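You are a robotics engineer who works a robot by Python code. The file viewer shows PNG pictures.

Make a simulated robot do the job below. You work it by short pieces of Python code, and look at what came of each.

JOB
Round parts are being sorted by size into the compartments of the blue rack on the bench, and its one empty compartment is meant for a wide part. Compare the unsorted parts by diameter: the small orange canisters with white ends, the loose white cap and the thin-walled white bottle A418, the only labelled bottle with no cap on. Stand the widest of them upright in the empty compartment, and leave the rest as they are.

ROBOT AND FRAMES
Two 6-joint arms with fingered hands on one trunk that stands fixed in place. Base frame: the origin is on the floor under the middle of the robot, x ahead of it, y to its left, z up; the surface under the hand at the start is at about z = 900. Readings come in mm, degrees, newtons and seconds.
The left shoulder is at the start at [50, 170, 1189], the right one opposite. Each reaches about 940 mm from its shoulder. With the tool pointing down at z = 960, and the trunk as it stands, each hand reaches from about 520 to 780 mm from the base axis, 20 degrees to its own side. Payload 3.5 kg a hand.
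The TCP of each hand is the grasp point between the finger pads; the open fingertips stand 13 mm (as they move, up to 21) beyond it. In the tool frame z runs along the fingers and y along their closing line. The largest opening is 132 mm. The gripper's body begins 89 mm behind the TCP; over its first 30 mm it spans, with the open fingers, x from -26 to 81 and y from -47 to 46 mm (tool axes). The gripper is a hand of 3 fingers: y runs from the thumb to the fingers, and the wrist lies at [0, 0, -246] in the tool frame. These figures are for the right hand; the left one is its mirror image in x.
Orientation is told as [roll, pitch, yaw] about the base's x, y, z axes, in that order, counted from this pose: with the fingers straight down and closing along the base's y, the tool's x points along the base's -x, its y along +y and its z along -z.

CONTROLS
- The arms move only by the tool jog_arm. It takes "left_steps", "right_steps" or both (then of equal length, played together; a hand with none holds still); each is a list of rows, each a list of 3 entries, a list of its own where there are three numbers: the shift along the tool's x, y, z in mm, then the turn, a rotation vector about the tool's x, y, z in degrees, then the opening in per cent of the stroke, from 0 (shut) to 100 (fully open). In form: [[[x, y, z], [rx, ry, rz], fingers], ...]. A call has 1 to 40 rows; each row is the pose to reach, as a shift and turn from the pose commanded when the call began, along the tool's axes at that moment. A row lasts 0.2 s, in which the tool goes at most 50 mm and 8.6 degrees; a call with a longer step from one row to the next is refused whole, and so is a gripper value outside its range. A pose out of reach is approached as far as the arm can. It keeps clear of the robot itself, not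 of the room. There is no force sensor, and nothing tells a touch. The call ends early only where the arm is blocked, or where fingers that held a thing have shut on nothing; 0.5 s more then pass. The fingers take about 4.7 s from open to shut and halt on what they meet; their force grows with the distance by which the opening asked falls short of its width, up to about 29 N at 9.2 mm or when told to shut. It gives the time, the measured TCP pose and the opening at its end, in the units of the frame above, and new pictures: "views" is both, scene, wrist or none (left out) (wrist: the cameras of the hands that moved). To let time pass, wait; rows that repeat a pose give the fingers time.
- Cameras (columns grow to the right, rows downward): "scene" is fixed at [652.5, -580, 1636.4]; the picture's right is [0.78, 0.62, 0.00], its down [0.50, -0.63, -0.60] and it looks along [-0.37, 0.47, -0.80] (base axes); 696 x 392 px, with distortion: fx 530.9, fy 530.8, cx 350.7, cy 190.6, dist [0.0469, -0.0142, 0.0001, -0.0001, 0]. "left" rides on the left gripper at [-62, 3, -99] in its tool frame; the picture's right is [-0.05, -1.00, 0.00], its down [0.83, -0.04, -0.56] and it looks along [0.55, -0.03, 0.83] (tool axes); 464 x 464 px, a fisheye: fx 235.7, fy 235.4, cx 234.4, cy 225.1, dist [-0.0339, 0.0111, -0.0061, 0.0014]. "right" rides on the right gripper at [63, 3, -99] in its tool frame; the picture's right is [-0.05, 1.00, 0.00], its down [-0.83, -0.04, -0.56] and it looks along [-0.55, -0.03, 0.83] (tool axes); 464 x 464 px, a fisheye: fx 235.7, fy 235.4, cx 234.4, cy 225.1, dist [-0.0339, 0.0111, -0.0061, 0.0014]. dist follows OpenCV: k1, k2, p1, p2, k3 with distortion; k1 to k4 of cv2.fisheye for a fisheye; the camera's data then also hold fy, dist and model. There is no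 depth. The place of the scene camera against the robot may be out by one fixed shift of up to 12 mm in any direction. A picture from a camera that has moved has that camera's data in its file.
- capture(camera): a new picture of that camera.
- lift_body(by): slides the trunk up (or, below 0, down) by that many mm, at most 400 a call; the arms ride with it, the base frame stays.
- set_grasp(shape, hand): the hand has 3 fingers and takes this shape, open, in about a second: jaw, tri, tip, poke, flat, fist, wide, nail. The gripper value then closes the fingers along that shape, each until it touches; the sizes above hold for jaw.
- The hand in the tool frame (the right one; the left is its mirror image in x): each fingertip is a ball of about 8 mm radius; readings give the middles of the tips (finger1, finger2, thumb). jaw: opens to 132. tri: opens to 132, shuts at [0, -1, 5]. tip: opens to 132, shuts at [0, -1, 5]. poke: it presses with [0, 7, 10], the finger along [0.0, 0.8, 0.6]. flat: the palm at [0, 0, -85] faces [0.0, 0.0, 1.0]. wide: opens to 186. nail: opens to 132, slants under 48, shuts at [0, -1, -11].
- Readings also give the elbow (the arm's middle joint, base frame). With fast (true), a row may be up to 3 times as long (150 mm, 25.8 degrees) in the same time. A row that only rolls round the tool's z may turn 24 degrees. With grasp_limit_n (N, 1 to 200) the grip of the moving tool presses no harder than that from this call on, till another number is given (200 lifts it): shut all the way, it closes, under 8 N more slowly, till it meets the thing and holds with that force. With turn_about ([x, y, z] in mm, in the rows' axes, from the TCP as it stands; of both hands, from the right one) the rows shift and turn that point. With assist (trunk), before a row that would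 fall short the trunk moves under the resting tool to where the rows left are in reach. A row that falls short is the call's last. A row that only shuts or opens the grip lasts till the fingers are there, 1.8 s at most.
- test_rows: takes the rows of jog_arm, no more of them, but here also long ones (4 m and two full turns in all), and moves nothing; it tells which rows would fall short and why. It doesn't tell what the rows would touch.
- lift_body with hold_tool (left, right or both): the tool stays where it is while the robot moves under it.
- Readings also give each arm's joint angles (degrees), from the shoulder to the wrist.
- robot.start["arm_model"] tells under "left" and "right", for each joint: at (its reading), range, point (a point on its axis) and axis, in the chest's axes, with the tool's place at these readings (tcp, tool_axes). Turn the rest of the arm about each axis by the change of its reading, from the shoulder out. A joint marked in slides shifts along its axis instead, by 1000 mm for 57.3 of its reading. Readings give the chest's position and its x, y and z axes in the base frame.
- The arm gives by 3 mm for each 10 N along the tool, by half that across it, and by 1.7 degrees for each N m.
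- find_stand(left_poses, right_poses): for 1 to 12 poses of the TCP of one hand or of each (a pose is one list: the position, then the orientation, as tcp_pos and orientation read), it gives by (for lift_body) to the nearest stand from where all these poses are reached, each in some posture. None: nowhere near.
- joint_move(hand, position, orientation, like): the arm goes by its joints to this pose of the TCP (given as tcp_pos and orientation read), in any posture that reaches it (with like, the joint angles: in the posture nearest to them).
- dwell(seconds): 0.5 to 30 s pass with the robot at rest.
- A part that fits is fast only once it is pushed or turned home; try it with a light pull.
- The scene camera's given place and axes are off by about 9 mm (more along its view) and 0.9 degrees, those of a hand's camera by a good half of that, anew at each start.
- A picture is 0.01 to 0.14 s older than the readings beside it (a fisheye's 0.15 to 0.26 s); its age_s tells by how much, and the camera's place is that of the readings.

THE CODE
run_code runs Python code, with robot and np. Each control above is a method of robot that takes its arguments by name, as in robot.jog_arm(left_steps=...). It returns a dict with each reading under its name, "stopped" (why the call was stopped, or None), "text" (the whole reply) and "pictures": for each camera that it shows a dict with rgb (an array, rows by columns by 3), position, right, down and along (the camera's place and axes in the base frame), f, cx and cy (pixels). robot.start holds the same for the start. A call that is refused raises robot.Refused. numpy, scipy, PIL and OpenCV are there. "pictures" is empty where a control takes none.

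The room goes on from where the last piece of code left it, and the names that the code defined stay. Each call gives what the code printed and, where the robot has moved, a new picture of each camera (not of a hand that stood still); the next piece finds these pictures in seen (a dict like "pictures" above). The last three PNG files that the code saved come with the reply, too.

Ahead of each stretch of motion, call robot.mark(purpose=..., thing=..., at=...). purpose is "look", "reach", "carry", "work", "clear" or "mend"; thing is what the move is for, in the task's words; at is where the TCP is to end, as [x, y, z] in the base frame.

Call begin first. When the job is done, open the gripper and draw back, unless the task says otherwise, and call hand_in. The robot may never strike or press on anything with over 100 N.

Request:
begin()

```text
The code runs in /workdir/runs/start0.
clock: 0.0
left_tcp_pos: [522.7, -8.4, 1071.9]
left_orientation: [0.1, 0.0, 0.0]
left_grip_width: 131.8
left_shape: jaw
left_fingertips: [[-12.1, 73.7, 5.0], [11.6, 74.5, 4.5], [0.4, -74.9, 3.7]]
left_joint angles: [-20.6, 104.5, 0.0, 5.8, 0.0, -104.5, 110.7]
left_elbow: [429.4, 26.0, 1295.9]
right_tcp_pos: [348.4, -527.3, 1048.2]
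right_orientation: [0.0, 0.0, 0.0]
right_grip_width: 131.8
right_shape: jaw
right_fingertips: [[12.0, 73.9, 4.8], [-11.4, 74.1, 4.8], [-0.1, -74.7, 4.3]]
right_joint angles: [50.0, 102.9, 0.0, 3.3, 0.0, -102.9, -140.0]
right_elbow: [288.4, -451.5, 1275.6]
trunk travel left (down, up): [-674.0, 36.0]
chest position: [-0.1, -0.5, 1188.1]
chest axes: [[1.0, 0.0004, 0.0001], [-0.0004, 1.0, 0.0006], [-0.0001, -0.0006, 1.0]]
at 0 s; pictures: scene, right, left
```

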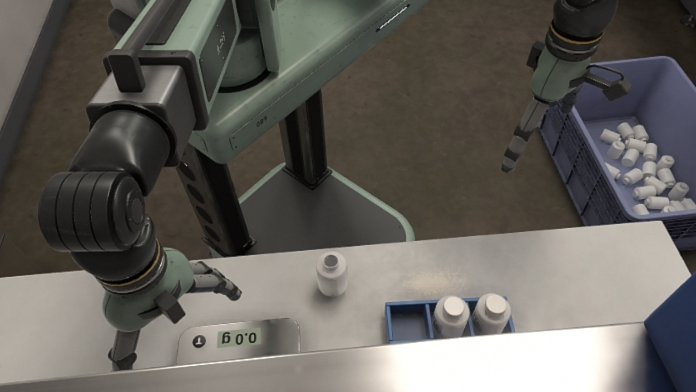

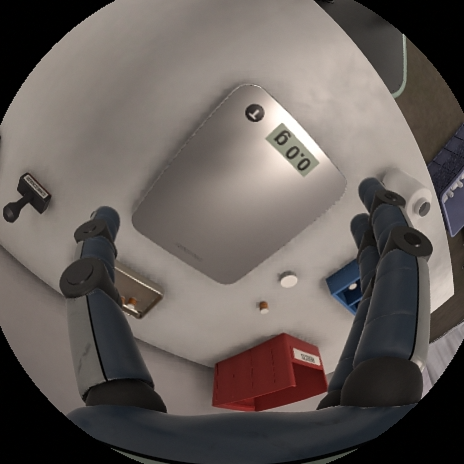

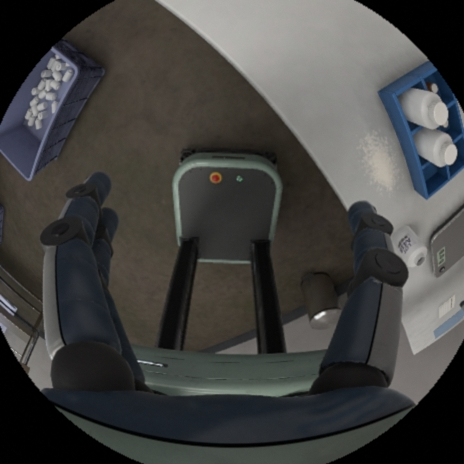

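```python
from PIL import Image
import cv2, json
S=robot.start
print(S.keys())
for k,p in S['pictures'].items():
    print(k,{a:b for a,b in p.items() if a!='rgb'})
    im=Image.fromarray(p['rgb']); im.resize((im.width*3,im.height*3),Image.LANCZOS).save(k+'0.png')
print(S['arm_model'])
print(S['text'])
```

```text
dict_keys(['stopped', 'text', 'clock', 'left_tcp_pos', 'left_orientation', 'left_grip_width', 'left_shape', 'left_fingertips', 'left_joint angles', 'left_elbow', 'right_tcp_pos', 'right_orientation', 'right_grip_width', 'right_shape', 'right_fingertips', 'right_joint angles', 'right_elbow', 'trunk travel left (down, up)', 'chest position', 'chest axes', 'pictures', 'arm_model'])
scene {'position': array([ 652.5, -580. , 1636.4]), 'right': array([0.781 , 0.6245, 0.    ]), 'down': array([ 0.5009, -0.6265, -0.5972]), 'along': array([-0.3729,  0.4664, -0.8021]), 'f': 530.9, 'cx': 350.7, 'cy': 190.6, 'fy': 530.8, 'dist': array([ 0.0469, -0.0142,  0.0001, -0.0001,  0.    ]), 'model': 'radial', 'age_s': 0.045}
right {'position': array([ 286.9, -523.5, 1146.7]), 'right': array([ 0.0521,  0.9987, -0.    ]), 'down': array([ 0.8306, -0.0434,  0.5552]), 'along': array([ 0.5544, -0.0289, -0.8317]), 'f': 235.7, 'cx': 234.4, 'cy': 225.1, 'fy': 235.4, 'dist': array([-0.0339,  0.0111, -0.0061,  0.0014]), 'model': 'fisheye', 'age_s': 0.188}
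left {'position': array([ 586.3,   -4.7, 1170.7]), 'right': array([ 5.300e-02, -9.986e-01, -8.000e-04]), 'down': array([-0.8302, -0.0444,  0.5556]), 'along': array([-0.5548, -0.0287, -0.8314]), 'f': 235.7, 'cx': 234.4, 'cy': 225.1, 'fy': 235.4, 'dist': array([-0.0339,  0.0111, -0.0061,  0.0014]), 'model': 'fisheye', 'age_s': 0.16}
{'left': {'at': [-20.64, 104.54, 0.01, 5.82, 0.0, -104.54, 110.66], 'range': [[-107.0, 107.0], [38.0, 138.0], [0.0, 0.0], [0.0, 16.0], [-164.0, 164.0], [-115.0, 115.0], [-172.0, 172.0]], 'point': [[50.1, 170.6, -129.4], [50.1, 170.7, 0.6], [321.9, 68.4, 75.9], [432.0, 27.0, 106.5], [432.0, 27.0, 106.5], [522.6, -7.2, 131.6], [522.6, -7.2, 66.6]], 'axis': [[0.0001, 0.0006, 1.0], [-0.3525, -0.9358, 0.0006], [0.0, 0.0, 0.0], [0.9059, -0.341, 0.2511], [-0.9059, 0.341, -0.2511], [-0.3525, -0.9358, 0.0006], [0.0001, 0.0006, 1.0]], 'slides': [False, False, False, True, False, False, False], 'tcp': [522.6, -7.3, -114.8], 'tool_axes': [[-1.0, -0.0004, 0.0001], [-0.0004, 1.0, -0.0006], [-0.0001, -0.0006, -1.0]]}, 'right': {'at': [50.02, 102.93, 0.0, 3.25, 0.0, -102.93, -140.04], 'range': [[-107.0, 107.0], [38.0, 138.0], [0.0, 0.0], [0.0, 16.0], [-164.0, 164.0], [-115.0, 115.0], [-172.0, 172.0]], 'point': [[50.1, -169.4, -129.2], [50.1, -169.3, 0.8], [238.0, -393.3, 68.1], [286.1, -450.6, 85.3], [286.1, -450.6, 85.3], [348.7, -525.3, 107.7], [348.7, -525.3, 42.7]], 'axis': [[-0.0001, -0.0006, -1.0], [-0.7662, -0.6425, 0.0005], [0.0, 0.0, 0.0], [0.6263, -0.7467, 0.2242], [0.6263, -0.7467, 0.2242], [-0.7663, -0.6425, 0.0005], [-0.0002, -0.0006, -1.0]], 'slides': [False, False, False, True, False, False, False], 'tcp': [348.7, -525.4, -138.7], 'tool_axes': [[-1.0, -0.0003, 0.0002], [-0.0003, 1.0, -0.0006], [-0.0002, -0.0006, -1.0]]}}
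clock: 0.0
left_tcp_pos: [522.7, -8.4, 1071.9]
left_orientation: [0.1, 0.0, 0.0]
left_grip_width: 131.8
left_shape: jaw
left_fingertips: [[-12.1, 73.7, 5.0], [11.6, 74.5, 4.5], [0.4, -74.9, 3.7]]
left_joint angles: [-20.6, 104.5, 0.0, 5.8, 0.0, -104.5, 110.7]
left_elbow: [429.4, 26.0, 1295.9]
right_tcp_pos: [348.4, -527.3, 1048.2]
right_orientation: [0.0, 0.0, 0.0]
right_grip_width: 131.8
right_shape: jaw
right_fingertips: [[12.0, 73.9, 4.8], [-11.4, 74.1, 4.8], [-0.1, -74.7, 4.3]]
right_joint angles: [50.0, 102.9, 0.0, 3.3, 0.0, -102.9, -140.0]
right_elbow: [288.4, -451.5, 1275.6]
trunk travel left (down, up): [-674.0, 36.0]
chest position: [-0.1, -0.5, 1188.1]
chest axes: [[1.0, 0.0004, 0.0001], [-0.0004, 1.0, 0.0006], [-0.0001, -0.0006, 1.0]]
at 0 s; pictures: right0.png, left0.png
```

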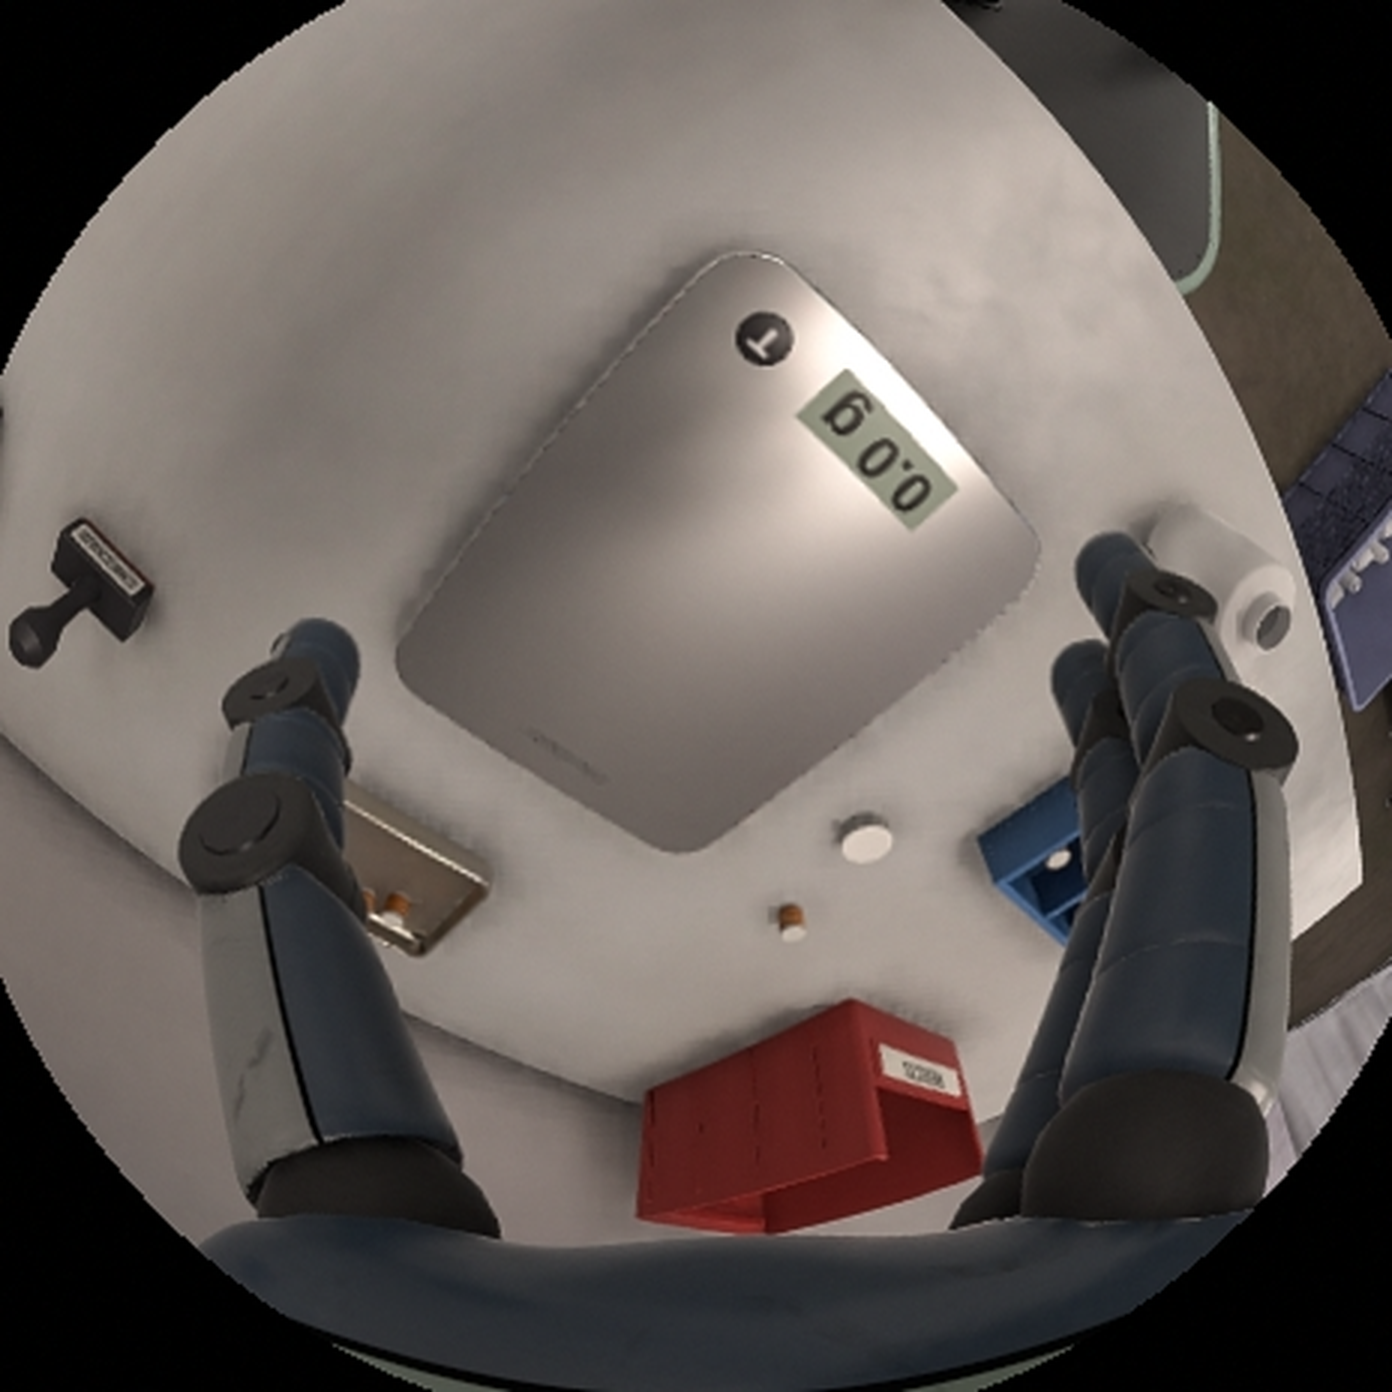

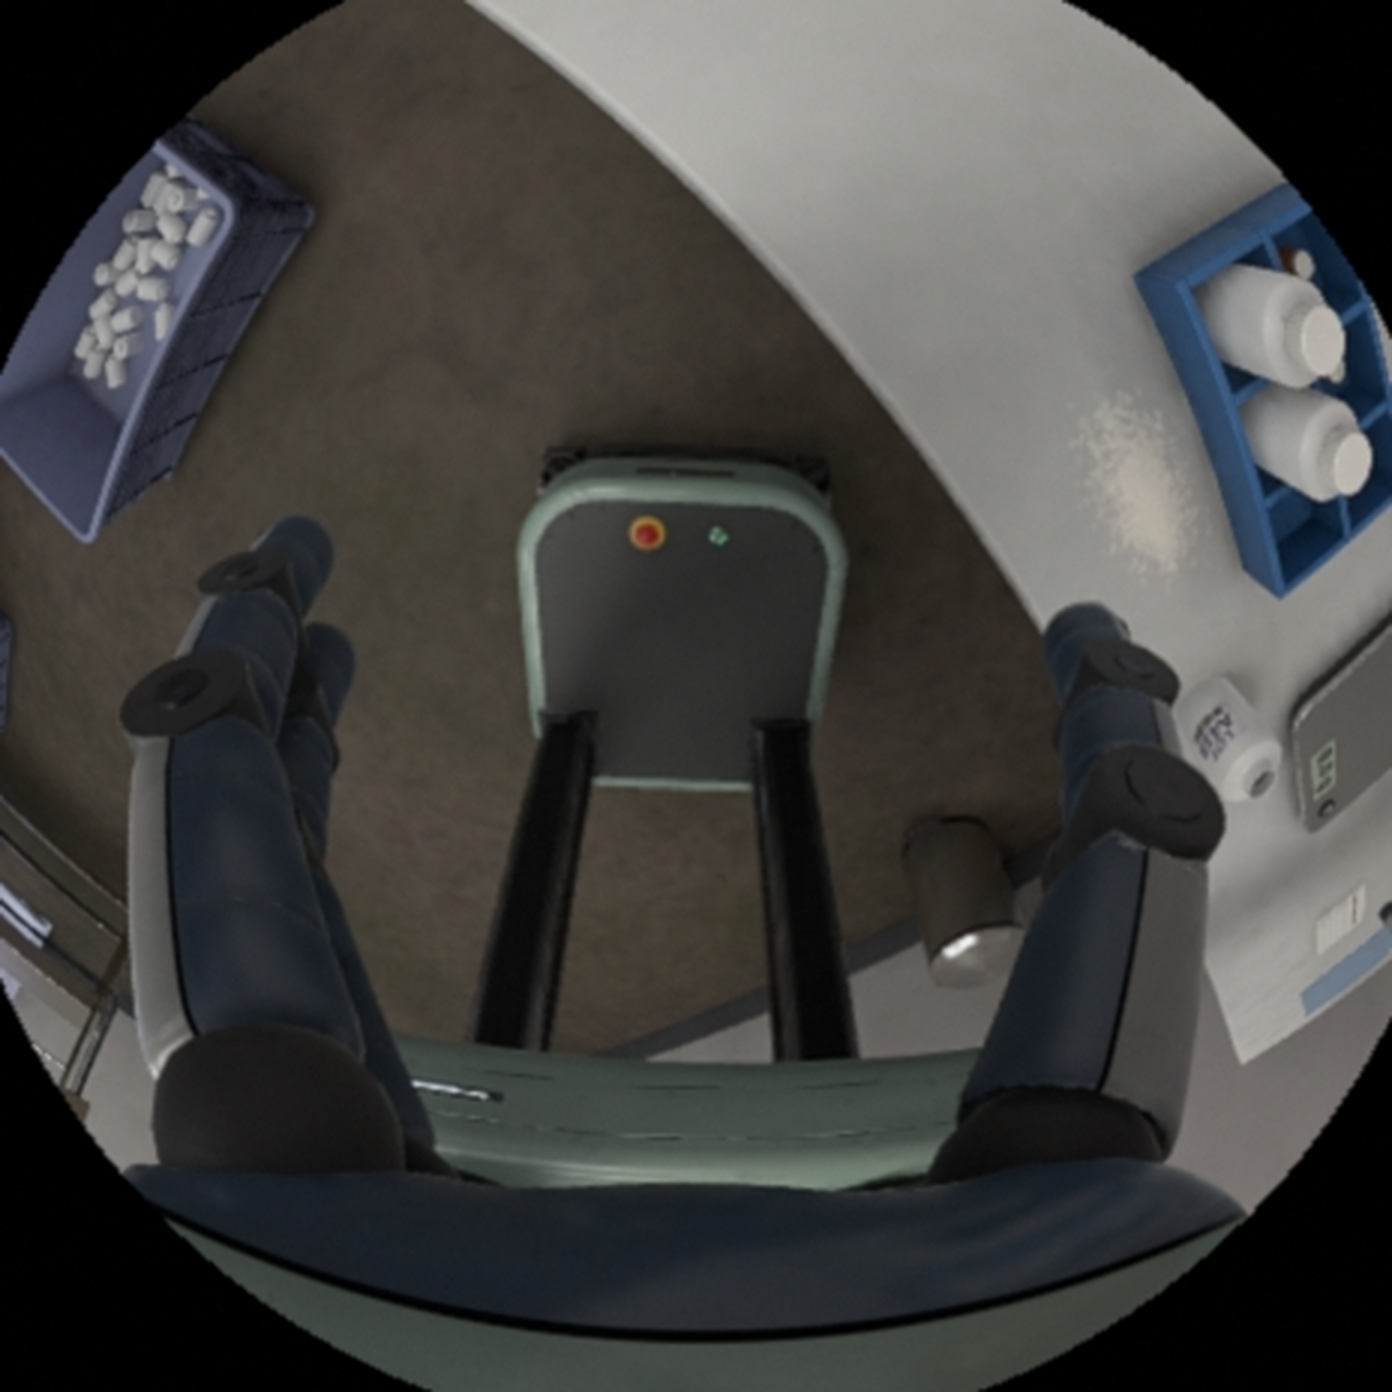

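View /workdir/runs/start0/scene0.png

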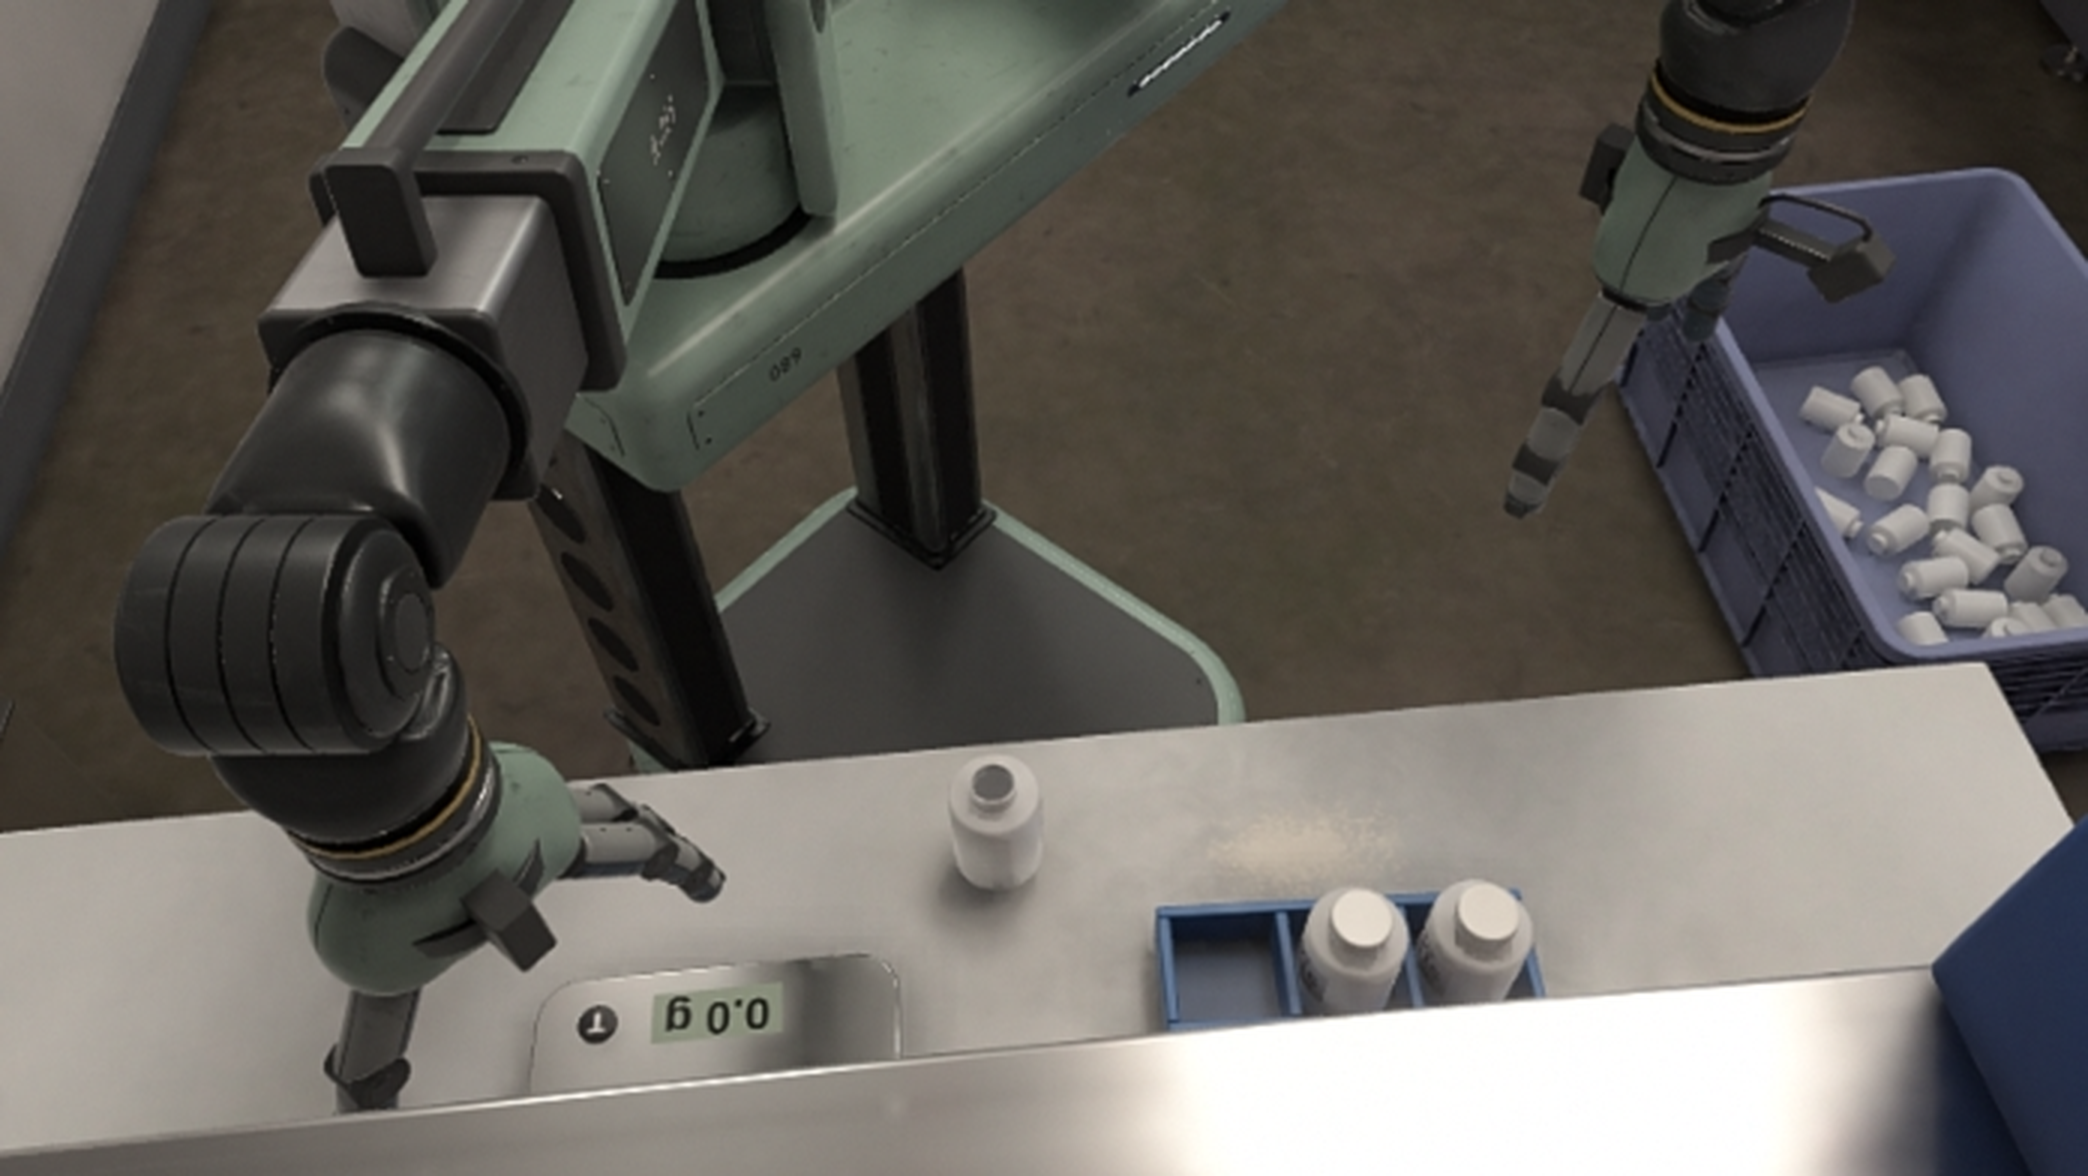

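```python
def ray(p,u,v):
    K=np.array([[p['f'],0,p['cx']],[0,p['fy'],p['cy']],[0,0,1.]])
    pt=np.array([[[u,v]]],float)
    if p['model']=='fisheye':
        x=(u-p['cx'])/p['f']; y=(v-p['cy'])/p['fy']; td=np.hypot(x,y); k=p['dist']; t=td
        for i in range(30):
            t=td/(1+k[0]*t**2+k[1]*t**4+k[2]*t**6+k[3]*t**8)
        d=np.array([np.sin(t)*x/td,np.sin(t)*y/td,np.cos(t)])
    else:
        n=cv2.undistortPoints(pt,K,np.array(p['dist']))[0,0]; d=np.array([n[0],n[1],1.])
    d=d[0]*p['right']+d[1]*p['down']+d[2]*p['along']
    return d/np.linalg.norm(d)
def onz(p,u,v,z):
    d=ray(p,u,v); return p['position']+d*(z-p['position'][2])/d[2]
def proj(p,P):
    P=np.asarray(P,float); q=P-p['position']
    x=q@p['right']; y=q@p['down']; z=q@p['along']; k=p['dist']
    if p['model']=='fisheye':
        r=np.hypot(x,y)+1e-12; t=np.arctan2(r,z); td=t*(1+k[0]*t**2+k[1]*t**4+k[2]*t**6+k[3]*t**8)
        return np.stack([p['cx']+p['f']*td*x/r,p['cy']+p['fy']*td*y/r],-1)
    a=x/z;b=y/z;r2=a*a+b*b; s=1+k[0]*r2+k[1]*r2**2+k[4]*r2**3
    return np.stack([p['cx']+p['f']*(a*s+2*k[2]*a*b+k[3]*(r2+2*a*a)),p['cy']+p['fy']*(b*s+k[2]*(r2+2*b*b)+2*k[3]*a*b)],-1)
def tri(obs):
    A=np.zeros((3,3));b=np.zeros(3)
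    for p,u,v in obs:
        d=ray(p,u,v);M=np.eye(3)-np.outer(d,d);A+=M;b+=M@p['position']
    X=np.linalg.solve(A,b)
    return X.round(1),[round(float(np.linalg.norm(np.cross(X-p['position'],ray(p,u,v)))),1) for p,u,v in obs]
def crop(p,x0,y0,x1,y1,s,name,pts=None):
    im=np.array(Image.fromarray(p['rgb'][y0:y1,x0:x1]).resize(((x1-x0)*s,(y1-y0)*s),Image.BICUBIC))
    for x in range((x0//10+1)*10,x1,10):
        X=int((x-x0+.5)*s);cv2.line(im,(X,0),(X,8),(255,255,0),1);cv2.putText(im,str(x),(X-12,20),0,.4,(255,255,0),1)
    for y in range((y0//10+1)*10,y1,10):
        Y=int((y-y0+.5)*s);cv2.line(im,(0,Y),(8,Y),(255,255,0),1);cv2.putText(im,str(y),(10,Y+4),0,.4,(255,255,0),1)
    if pts is not None:
        for u,v in proj(p,pts):
            cv2.circle(im,(int((u-x0+.5)*s),int((v-y0+.5)*s)),1,(255,0,0),-1)
    Image.fromarray(im).save(name)
sc,R0,L0=[S['pictures'][k] for k in('scene','right','left')]
crop(sc,300,240,530,355,7,'a.png')
crop(R0,310,150,464,330,7,'b.png')
crop(L0,360,50,464,280,6,'c.png')
print(tri([(sc,330.7,260),(R0,423.5,208.5),(L0,420.3,260.6)]))
```

```text
(array([ 397.3, -308.5,  967.4]), [2.8, 2.5, 2.5])
at 0 s; pictures: a.png, b.png, c.png
```

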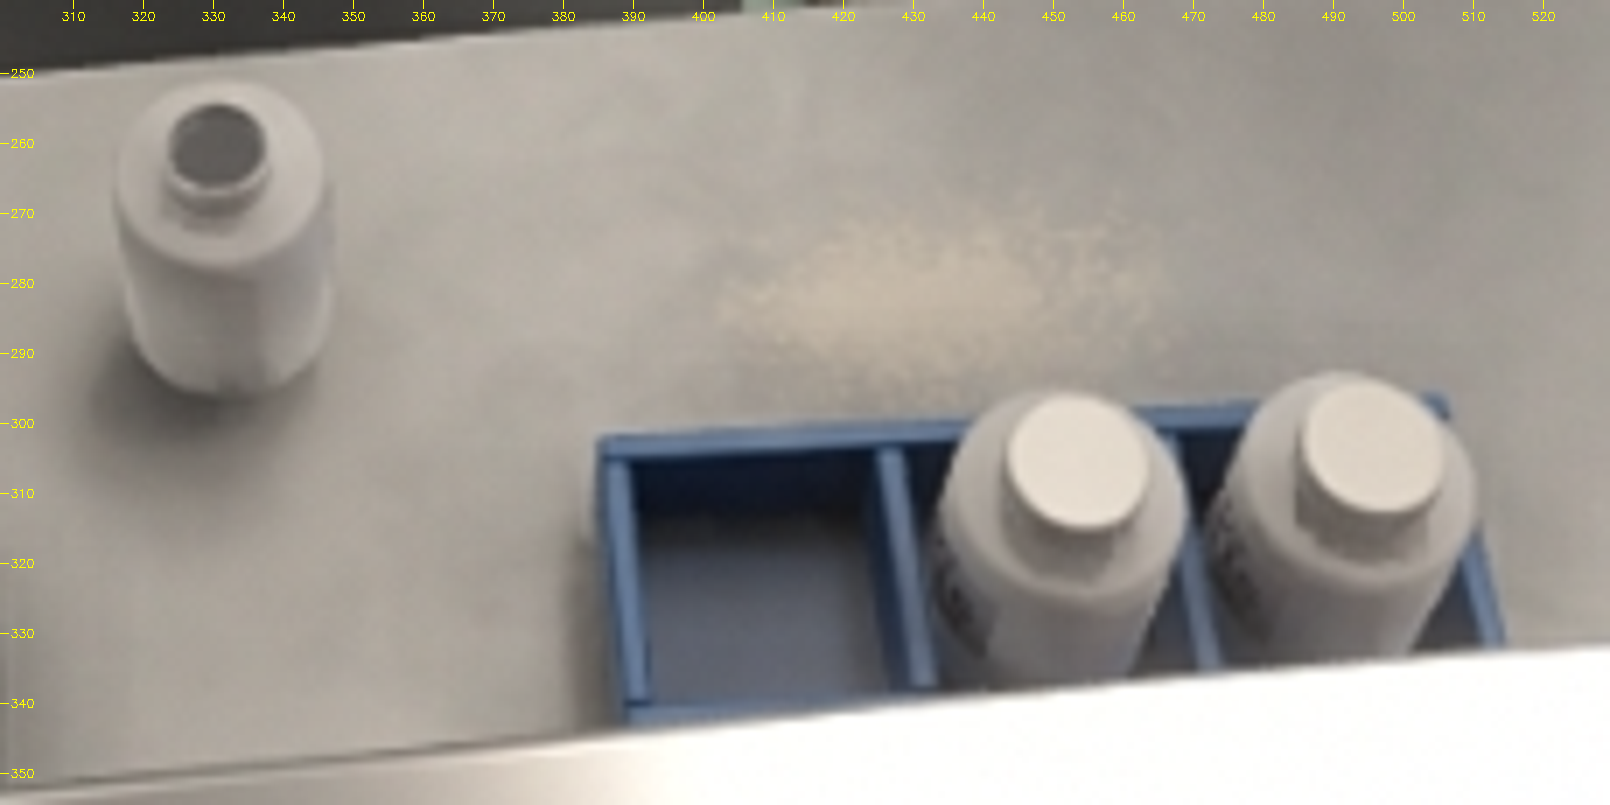

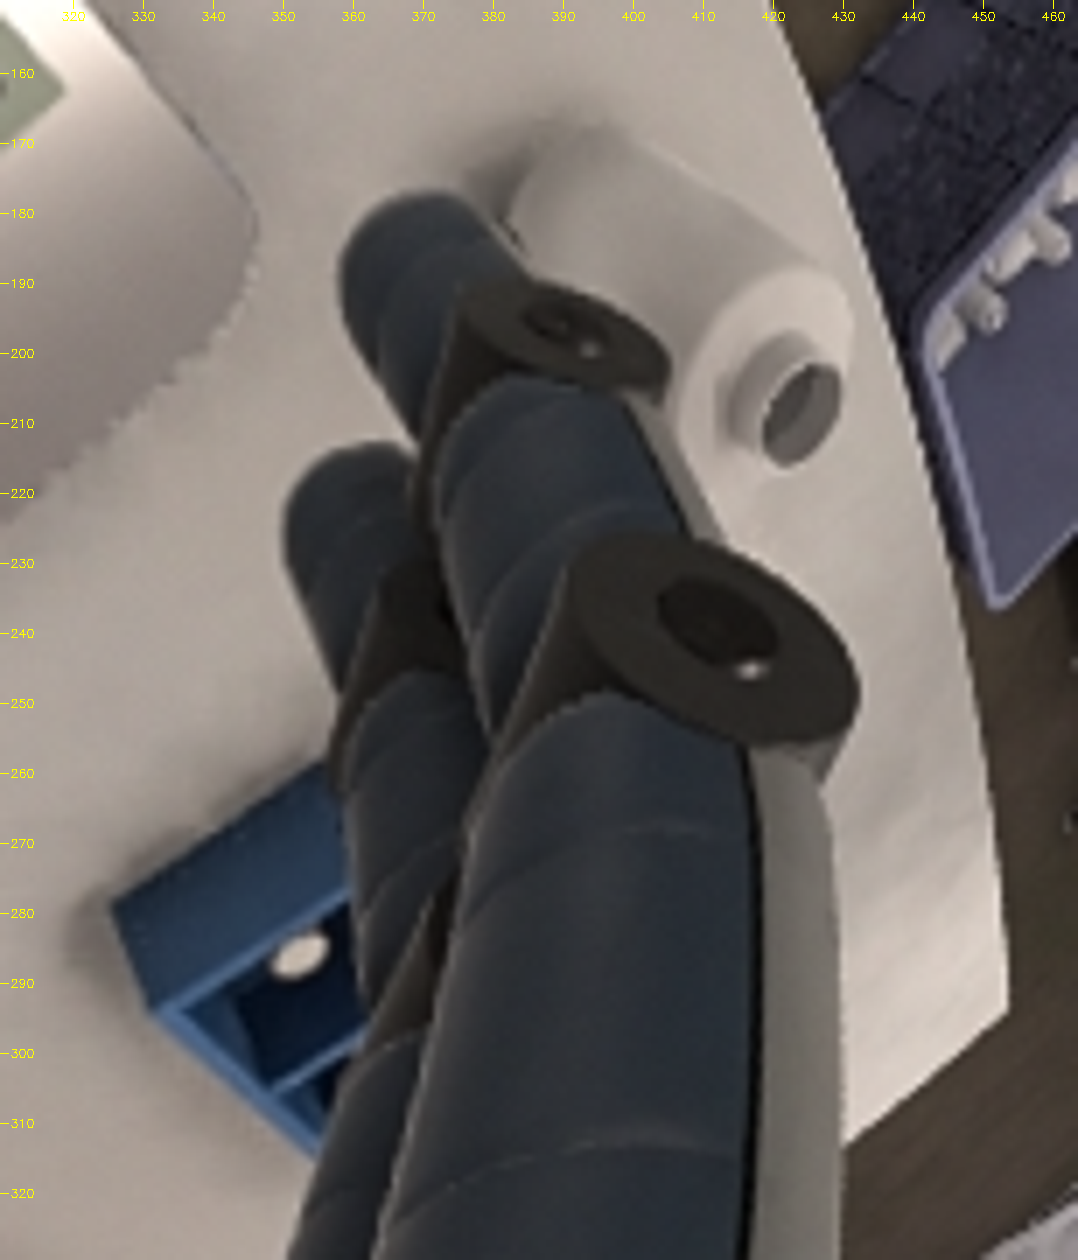

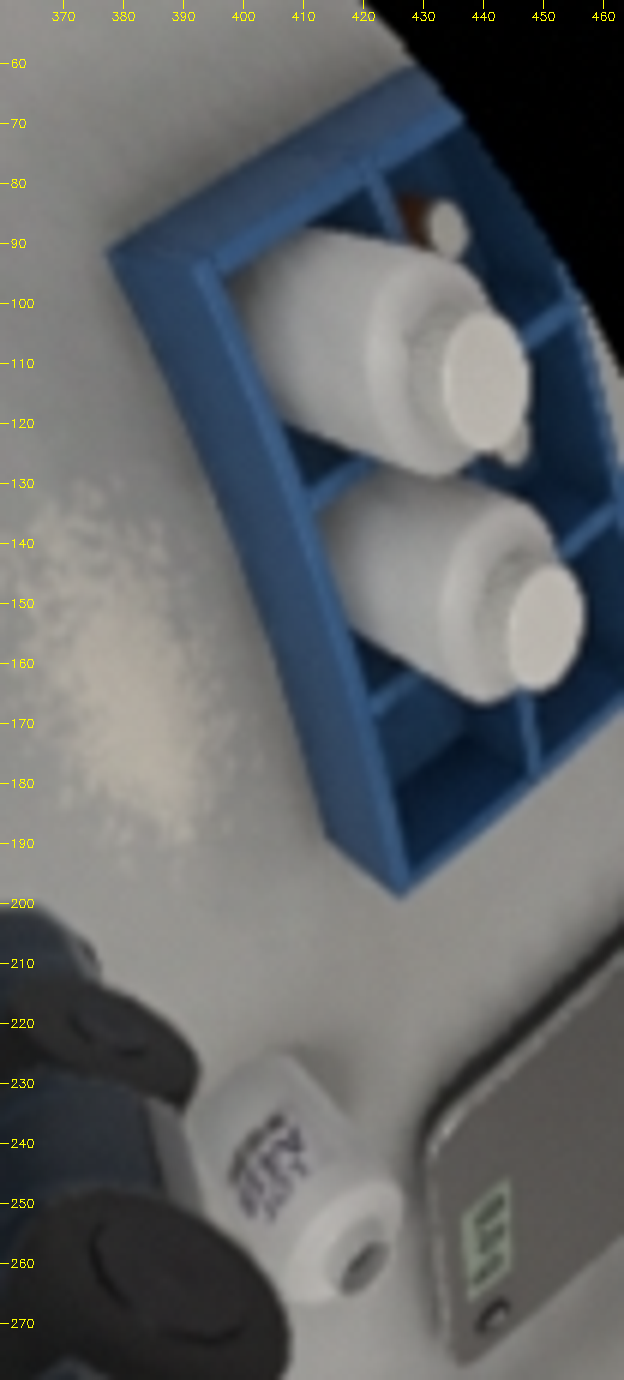

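```python
np.set_printoptions(precision=1,suppress=True)
print('mouth',tri([(sc,330.5,260.3),(R0,424,208.7),(L0,420.2,260.5)]), tri([(R0,424,208.7),(L0,420.2,260.5)]),tri([(sc,330.5,260.3),(R0,424,208.7)]),tri([(sc,330.5,260.3),(L0,420.2,260.5)]))
print('rack corner near empty',tri([(sc,385,302),(L0,426,199)]))
print('rack corner far',tri([(sc,505.5,296),(L0,391.5,92.5)]))
print('cap1',tri([(sc,453.5,305.5),(L0,450.5,154)]))
print('cap2',tri([(sc,495.5,303.3),(L0,440.5,113)]))
print('T',tri([(sc,198.7,341),(R0,254.5,112.5),(L0,441.7,268.7)]))
print('bench corner',tri([(sc,661,220.5),(R0,453.5,294)]))
for z in (890,900):
    print(z,'bench edge',onz(sc,0,277,z),onz(sc,415,240,z),onz(sc,661,220.5,z),onz(R0,453.5,294,z),onz(R0,393,97,z),onz(L0,156,0,z),onz(L0,347,210,z))
    print('cap',onz(R0,288.5,280.5,z+12),np.linalg.norm(onz(R0,280,282,z+12)-onz(R0,297,279,z+12)))
    print('can',onz(R0,264,311,z+18),np.linalg.norm(onz(R0,260,311,z+18)-onz(R0,268.3,311,z+18)))
    print('rack base',onz(R0,325.5,279,z),onz(L0,377,91.5,z),onz(L0,413.5,189,z))
    print('red',onz(R0,283,333,z),onz(R0,316,346,z),onz(R0,215,363,z))
print('bottle dia',np.linalg.norm(onz(sc,315.7,266,950)-onz(sc,346.8,266,950)))
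for z in (920,930):
    print([onz(sc,u,v,z) for u,v in[(389,305),(425,303.5),(430,338),(392.5,340)]])
    print(onz(R0,331,294,z))
for z in (1250,1300,1350,1400,1450):
    print('shelf',z,onz(sc,0,383,z),onz(sc,390,344,z),onz(sc,644,323,z))
```

```text
mouth (array([ 397.3, -308.5,  967.4]), [2.2, 2.1, 2.4]) (array([ 396.7, -310.9,  966.9]), [1.6, 1.6]) (array([ 396.4, -306.1,  964.8]), [1.2, 1.2]) (array([ 399. , -307.7,  969.8]), [1.5, 1.5])
rack corner near empty (array([ 488.6, -295.4,  933.2]), [1.1, 1.1])
rack corner far (array([ 616.2, -179.6,  933.1]), [0.0, 0.0])
cap1 (array([ 572. , -260.5,  978.1]), [0.3, 0.3])
cap2 (array([ 613.2, -222.9,  978. ]), [0.2, 0.2])
T (array([ 315.4, -501.7,  914.5]), [5.5, 4.8, 3.7])
bench corner (array([746.9, 126.2, 890.1]), [0.9, 0.9])
890 bench edge [ -12.3 -612.3  890. ] [ 450.7 -159.   890. ] [746.4 127.4 890. ] [746.8 124.9 890. ] [ 279.9 -329.   890. ] [709.7  93.6 890. ] [ 435.2 -181.3  890. ]
cap [ 557.9 -453.4  902. ] 27.160384626491545
can [ 628.  -489.8  908. ] 14.689625920142893
rack base [ 576.  -383.8  890. ] [ 615.5 -186.7  890. ] [ 486.  -304.4  890. ]
red [ 746.9 -441.2  890. ] [ 840.4 -343.5  890. ] [ 910.2 -609.4  890. ]
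900 bench edge [  -3.4 -611.9  900. ] [ 453.4 -164.7  900. ] [745.2 117.9 900. ] [728.9  99.6 900. ] [ 280.2 -336.6  900. ] [705.3  90.1 900. ] [ 440.6 -175.   900. ]
cap [ 546.9 -456.3  912. ] 26.050438381027988
can [ 613.7 -491.2  918. ] 14.074224750467849
rack base [ 564.7 -389.3  900. ] [ 614.5 -180.2  900. ] [ 489.6 -293.7  900. ]
red [ 728.9 -444.4  900. ] [ 818.9 -350.5  900. ] [ 886. -606.  900.]
bottle dia 45.284552082602055
[array([ 491.6, -290. ,  920. ]), array([ 530.9, -255.5,  920. ]), array([ 564.9, -294. ,  920. ]), array([ 526., -329.,  920.])]
[ 581.2 -381.2  920. ]
[array([ 493.8, -294.1,  930. ]), array([ 532.6, -260. ,  930. ]), array([ 566.1, -298. ,  930. ]), array([ 527.8, -332.5,  930. ])]
[ 568.2 -387.5  930. ]
shelf 1250 [ 385.7 -640.9 1250. ] [ 584.6 -448.2 1250. ] [ 723.9 -314.3 1250. ]
shelf 1300 [ 420.2 -633.  1300. ] [ 593.4 -465.3 1300. ] [ 714.7 -348.7 1300. ]
shelf 1350 [ 454.7 -625.1 1350. ] [ 602.2 -482.3 1350. ] [ 705.4 -383.1 1350. ]
shelf 1400 [ 489.3 -617.2 1400. ] [ 611.  -499.4 1400. ] [ 696.2 -417.5 1400. ]
shelf 1450 [ 523.8 -609.4 1450. ] [ 619.7 -516.4 1450. ] [ 687.  -451.8 1450. ]
at 0 s; pictures: none, as the robot has not moved
```

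```python
crop(R0,90,250,310,330,7,'a.png')
print('tray can',np.linalg.norm(onz(R0,125,305.5,915)-onz(R0,134,308.5,915)))
def axes(yaw):
    c,s=np.cos(np.radians(yaw)),np.sin(np.radians(yaw))
    return np.array([[-c,-s,0],[-s,c,0],[0,0,-1.]])
cmd=dict(p=np.array(S['left_tcp_pos'],float),yaw=0.0,g=100.)
def mkrows(path):
    A=axes(cmd['yaw'])
    return [[(A@(np.array(p)-cmd['p'])).round(2).tolist(),[0,0,round(-(y-cmd['yaw']),2)],round(float(g),1)] for p,y,g in path]
def go(path,**kw):
    r=robot.jog_arm(left_steps=mkrows(path),**kw)
    cmd.update(p=np.array(path[-1][0],float),yaw=path[-1][1],g=path[-1][2])
    print({k:v for k,v in r.items() if k.startswith('left') or k in('stopped','clock','chest position','right_tcp_pos')})
    return r
t=robot.test_rows(left_steps=mkrows([([420,-255,1045],18,65),([397,-308,1010],22,60),([397,-308,950],22,60),([397,-308,1010],22,60),([530,-296,1010],33,60),([530,-296,953],33,60),([530,-296,1070],33,60)]))
print(t['text'])
```

```text
tray can 17.902402555658593
every row is in reach
left fingertips at the last pose, as now bent (base frame): [[500.0, -227.0, 1067.0], [480.0, -240.0, 1067.0], [571.0, -358.0, 1068.0]]
at 0 s; pictures: scene, a.png
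```

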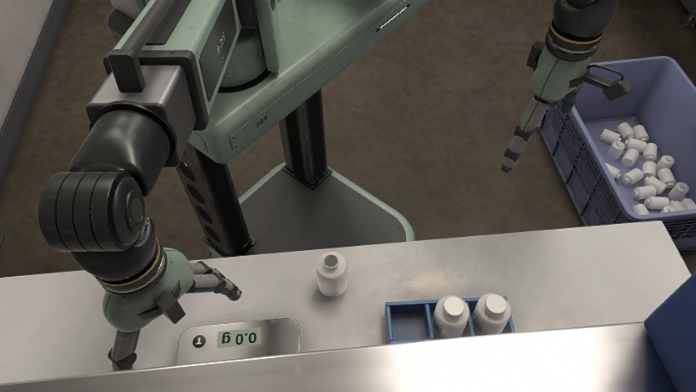

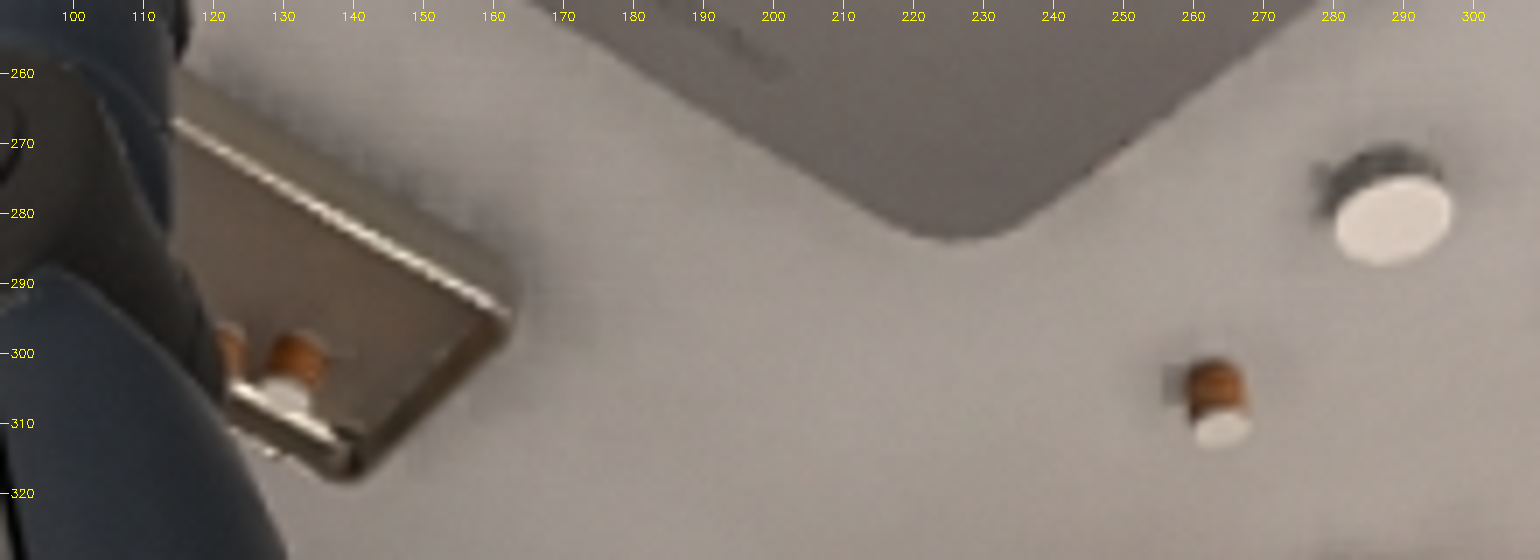

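```python
def ease(t): return t*t*(3-2*t)
def curve(ctrl,yaw,g,n):
    # Bezier from the commanded position, eased by arc length
    P=[cmd['p']]+[np.array(c,float) for c in ctrl]
    ts=np.linspace(0,1,400)
    def bz(t):
        Q=list(P)
        while len(Q)>1: Q=[a*(1-t)+b*t for a,b in zip(Q,Q[1:])]
        return Q[0]
    C=np.array([bz(t) for t in ts]); s=np.r_[0,np.cumsum(np.linalg.norm(np.diff(C,axis=0),axis=1))]
    out=[]
    for i in range(1,n+1):
        e=ease(i/n)
        out.append(([np.interp(e*s[-1],s,C[:,k]) for k in range(3)],cmd['yaw']+(yaw-cmd['yaw'])*e,cmd['g']+(g-cmd['g'])*i/n))
    return out
robot.mark(purpose='reach',thing='white bottle A418',at=[397,-308,950])
r1=go(curve([[418,-258,1045]],20,60,11),views='both')
L1=r1['pictures']['left'];sc1=r1['pictures']['scene']
crop(L1,0,0,464,464,3,'a.png')
```

```text
{'stopped': None, 'clock': 3.6, 'left_tcp_pos': [418.9, -257.7, 1045.2], 'left_orientation': [0.0, 0.2, 20.0], 'left_grip_width': 78.0, 'left_shape': 'jaw', 'left_fingertips': [[-11.7, 47.2, 5.2], [11.9, 47.0, 5.4], [-0.5, -49.1, 4.1]], 'left_joint angles': [-49.1, 100.5, 0.0, 8.8, 0.2, -100.6, 159.1], 'left_elbow': [355.6, -183.4, 1275.9], 'right_tcp_pos': [348.1, -527.4, 1048.2], "left joints allow a turn about the tool's z of": [330.0, -10.0], 'chest position': [-0.2, -0.9, 1188.1]}
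at 4 s; pictures: scene, left, a.png
```

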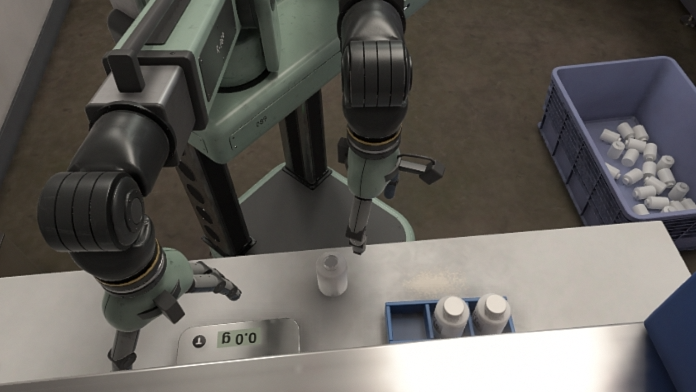

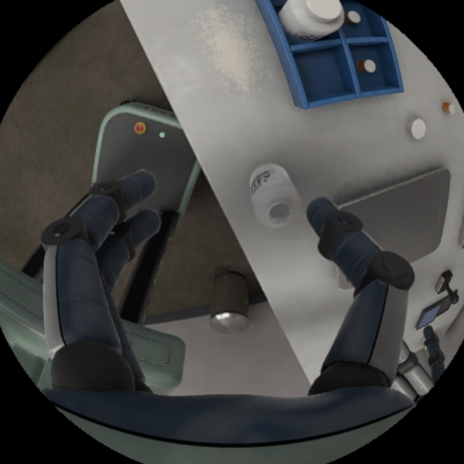

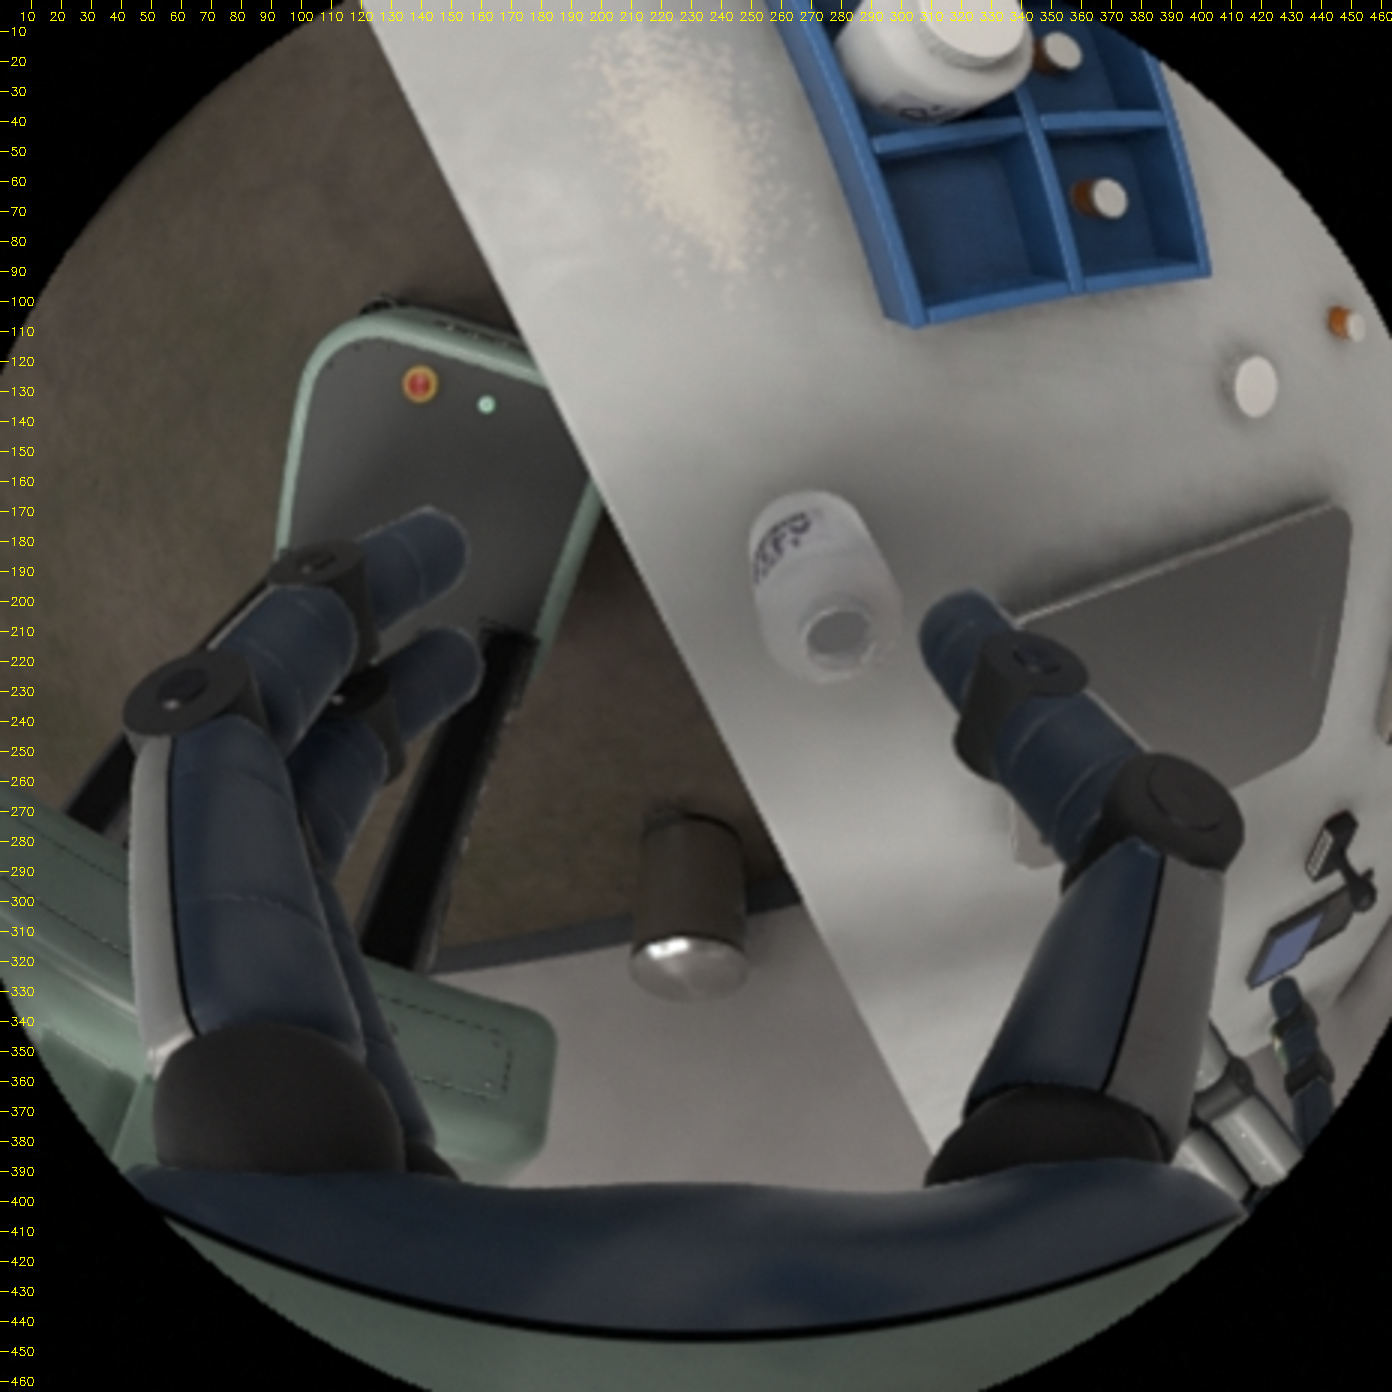

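```python
def avg(cam,n=5):
    ps=[robot.capture(camera=cam)['pictures'][cam] for i in range(n)]
    p=dict(ps[-1]);p['rgb']=np.mean([q['rgb'] for q in ps],0).round().astype(np.uint8);return p
def enh(p,lo,hi):
    q=dict(p);q['rgb']=np.clip((p['rgb'].astype(float)-lo)*255/(hi-lo),0,255).astype(np.uint8);return q
L1=avg('left')
print({a:b for a,b in L1.items() if a!='rgb'})
crop(enh(L1,0,160),275,5,415,120,10,'a.png')
crop(enh(L1,80,180),235,150,335,240,12,'b.png')
from scipy.spatial.transform import Rotation as Rot
def toolR(r,h='left'):
    return Rot.from_euler('xyz',r[h+'_orientation'],degrees=True).as_matrix()@np.diag([-1,1,-1.])
def tips(r,h='left'):
    return np.array(r[h+'_tcp_pos'])+np.array(r[h+'_fingertips'])@toolR(r,h).T
def ballpts(p,C,rad=8):
    out=[]
    for c in C:
        d=c-p['position'];d/=np.linalg.norm(d);a=np.cross(d,[0,0,1]);a/=np.linalg.norm(a);b=np.cross(d,a)
        out+=[c+rad*(np.cos(t)*a+np.sin(t)*b) for t in np.linspace(0,6.28,40)]+[c]
    return np.array(out)
crop(enh(L1,0,160),110,155,350,250,6,'c.png',ballpts(L1,tips(r1)))
```

```text
{'position': array([ 477.4, -233.1, 1144.5]), 'right': array([ 0.4, -0.9,  0. ]), 'down': array([-0.8, -0.3,  0.6]), 'along': array([-0.5, -0.2, -0.8]), 'f': 235.7, 'cx': 234.4, 'cy': 225.1, 'fy': 235.4, 'dist': array([-0.,  0., -0.,  0.]), 'model': 'fisheye', 'age_s': 0.158}
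at 4 s; pictures: a.png, b.png, c.png
```

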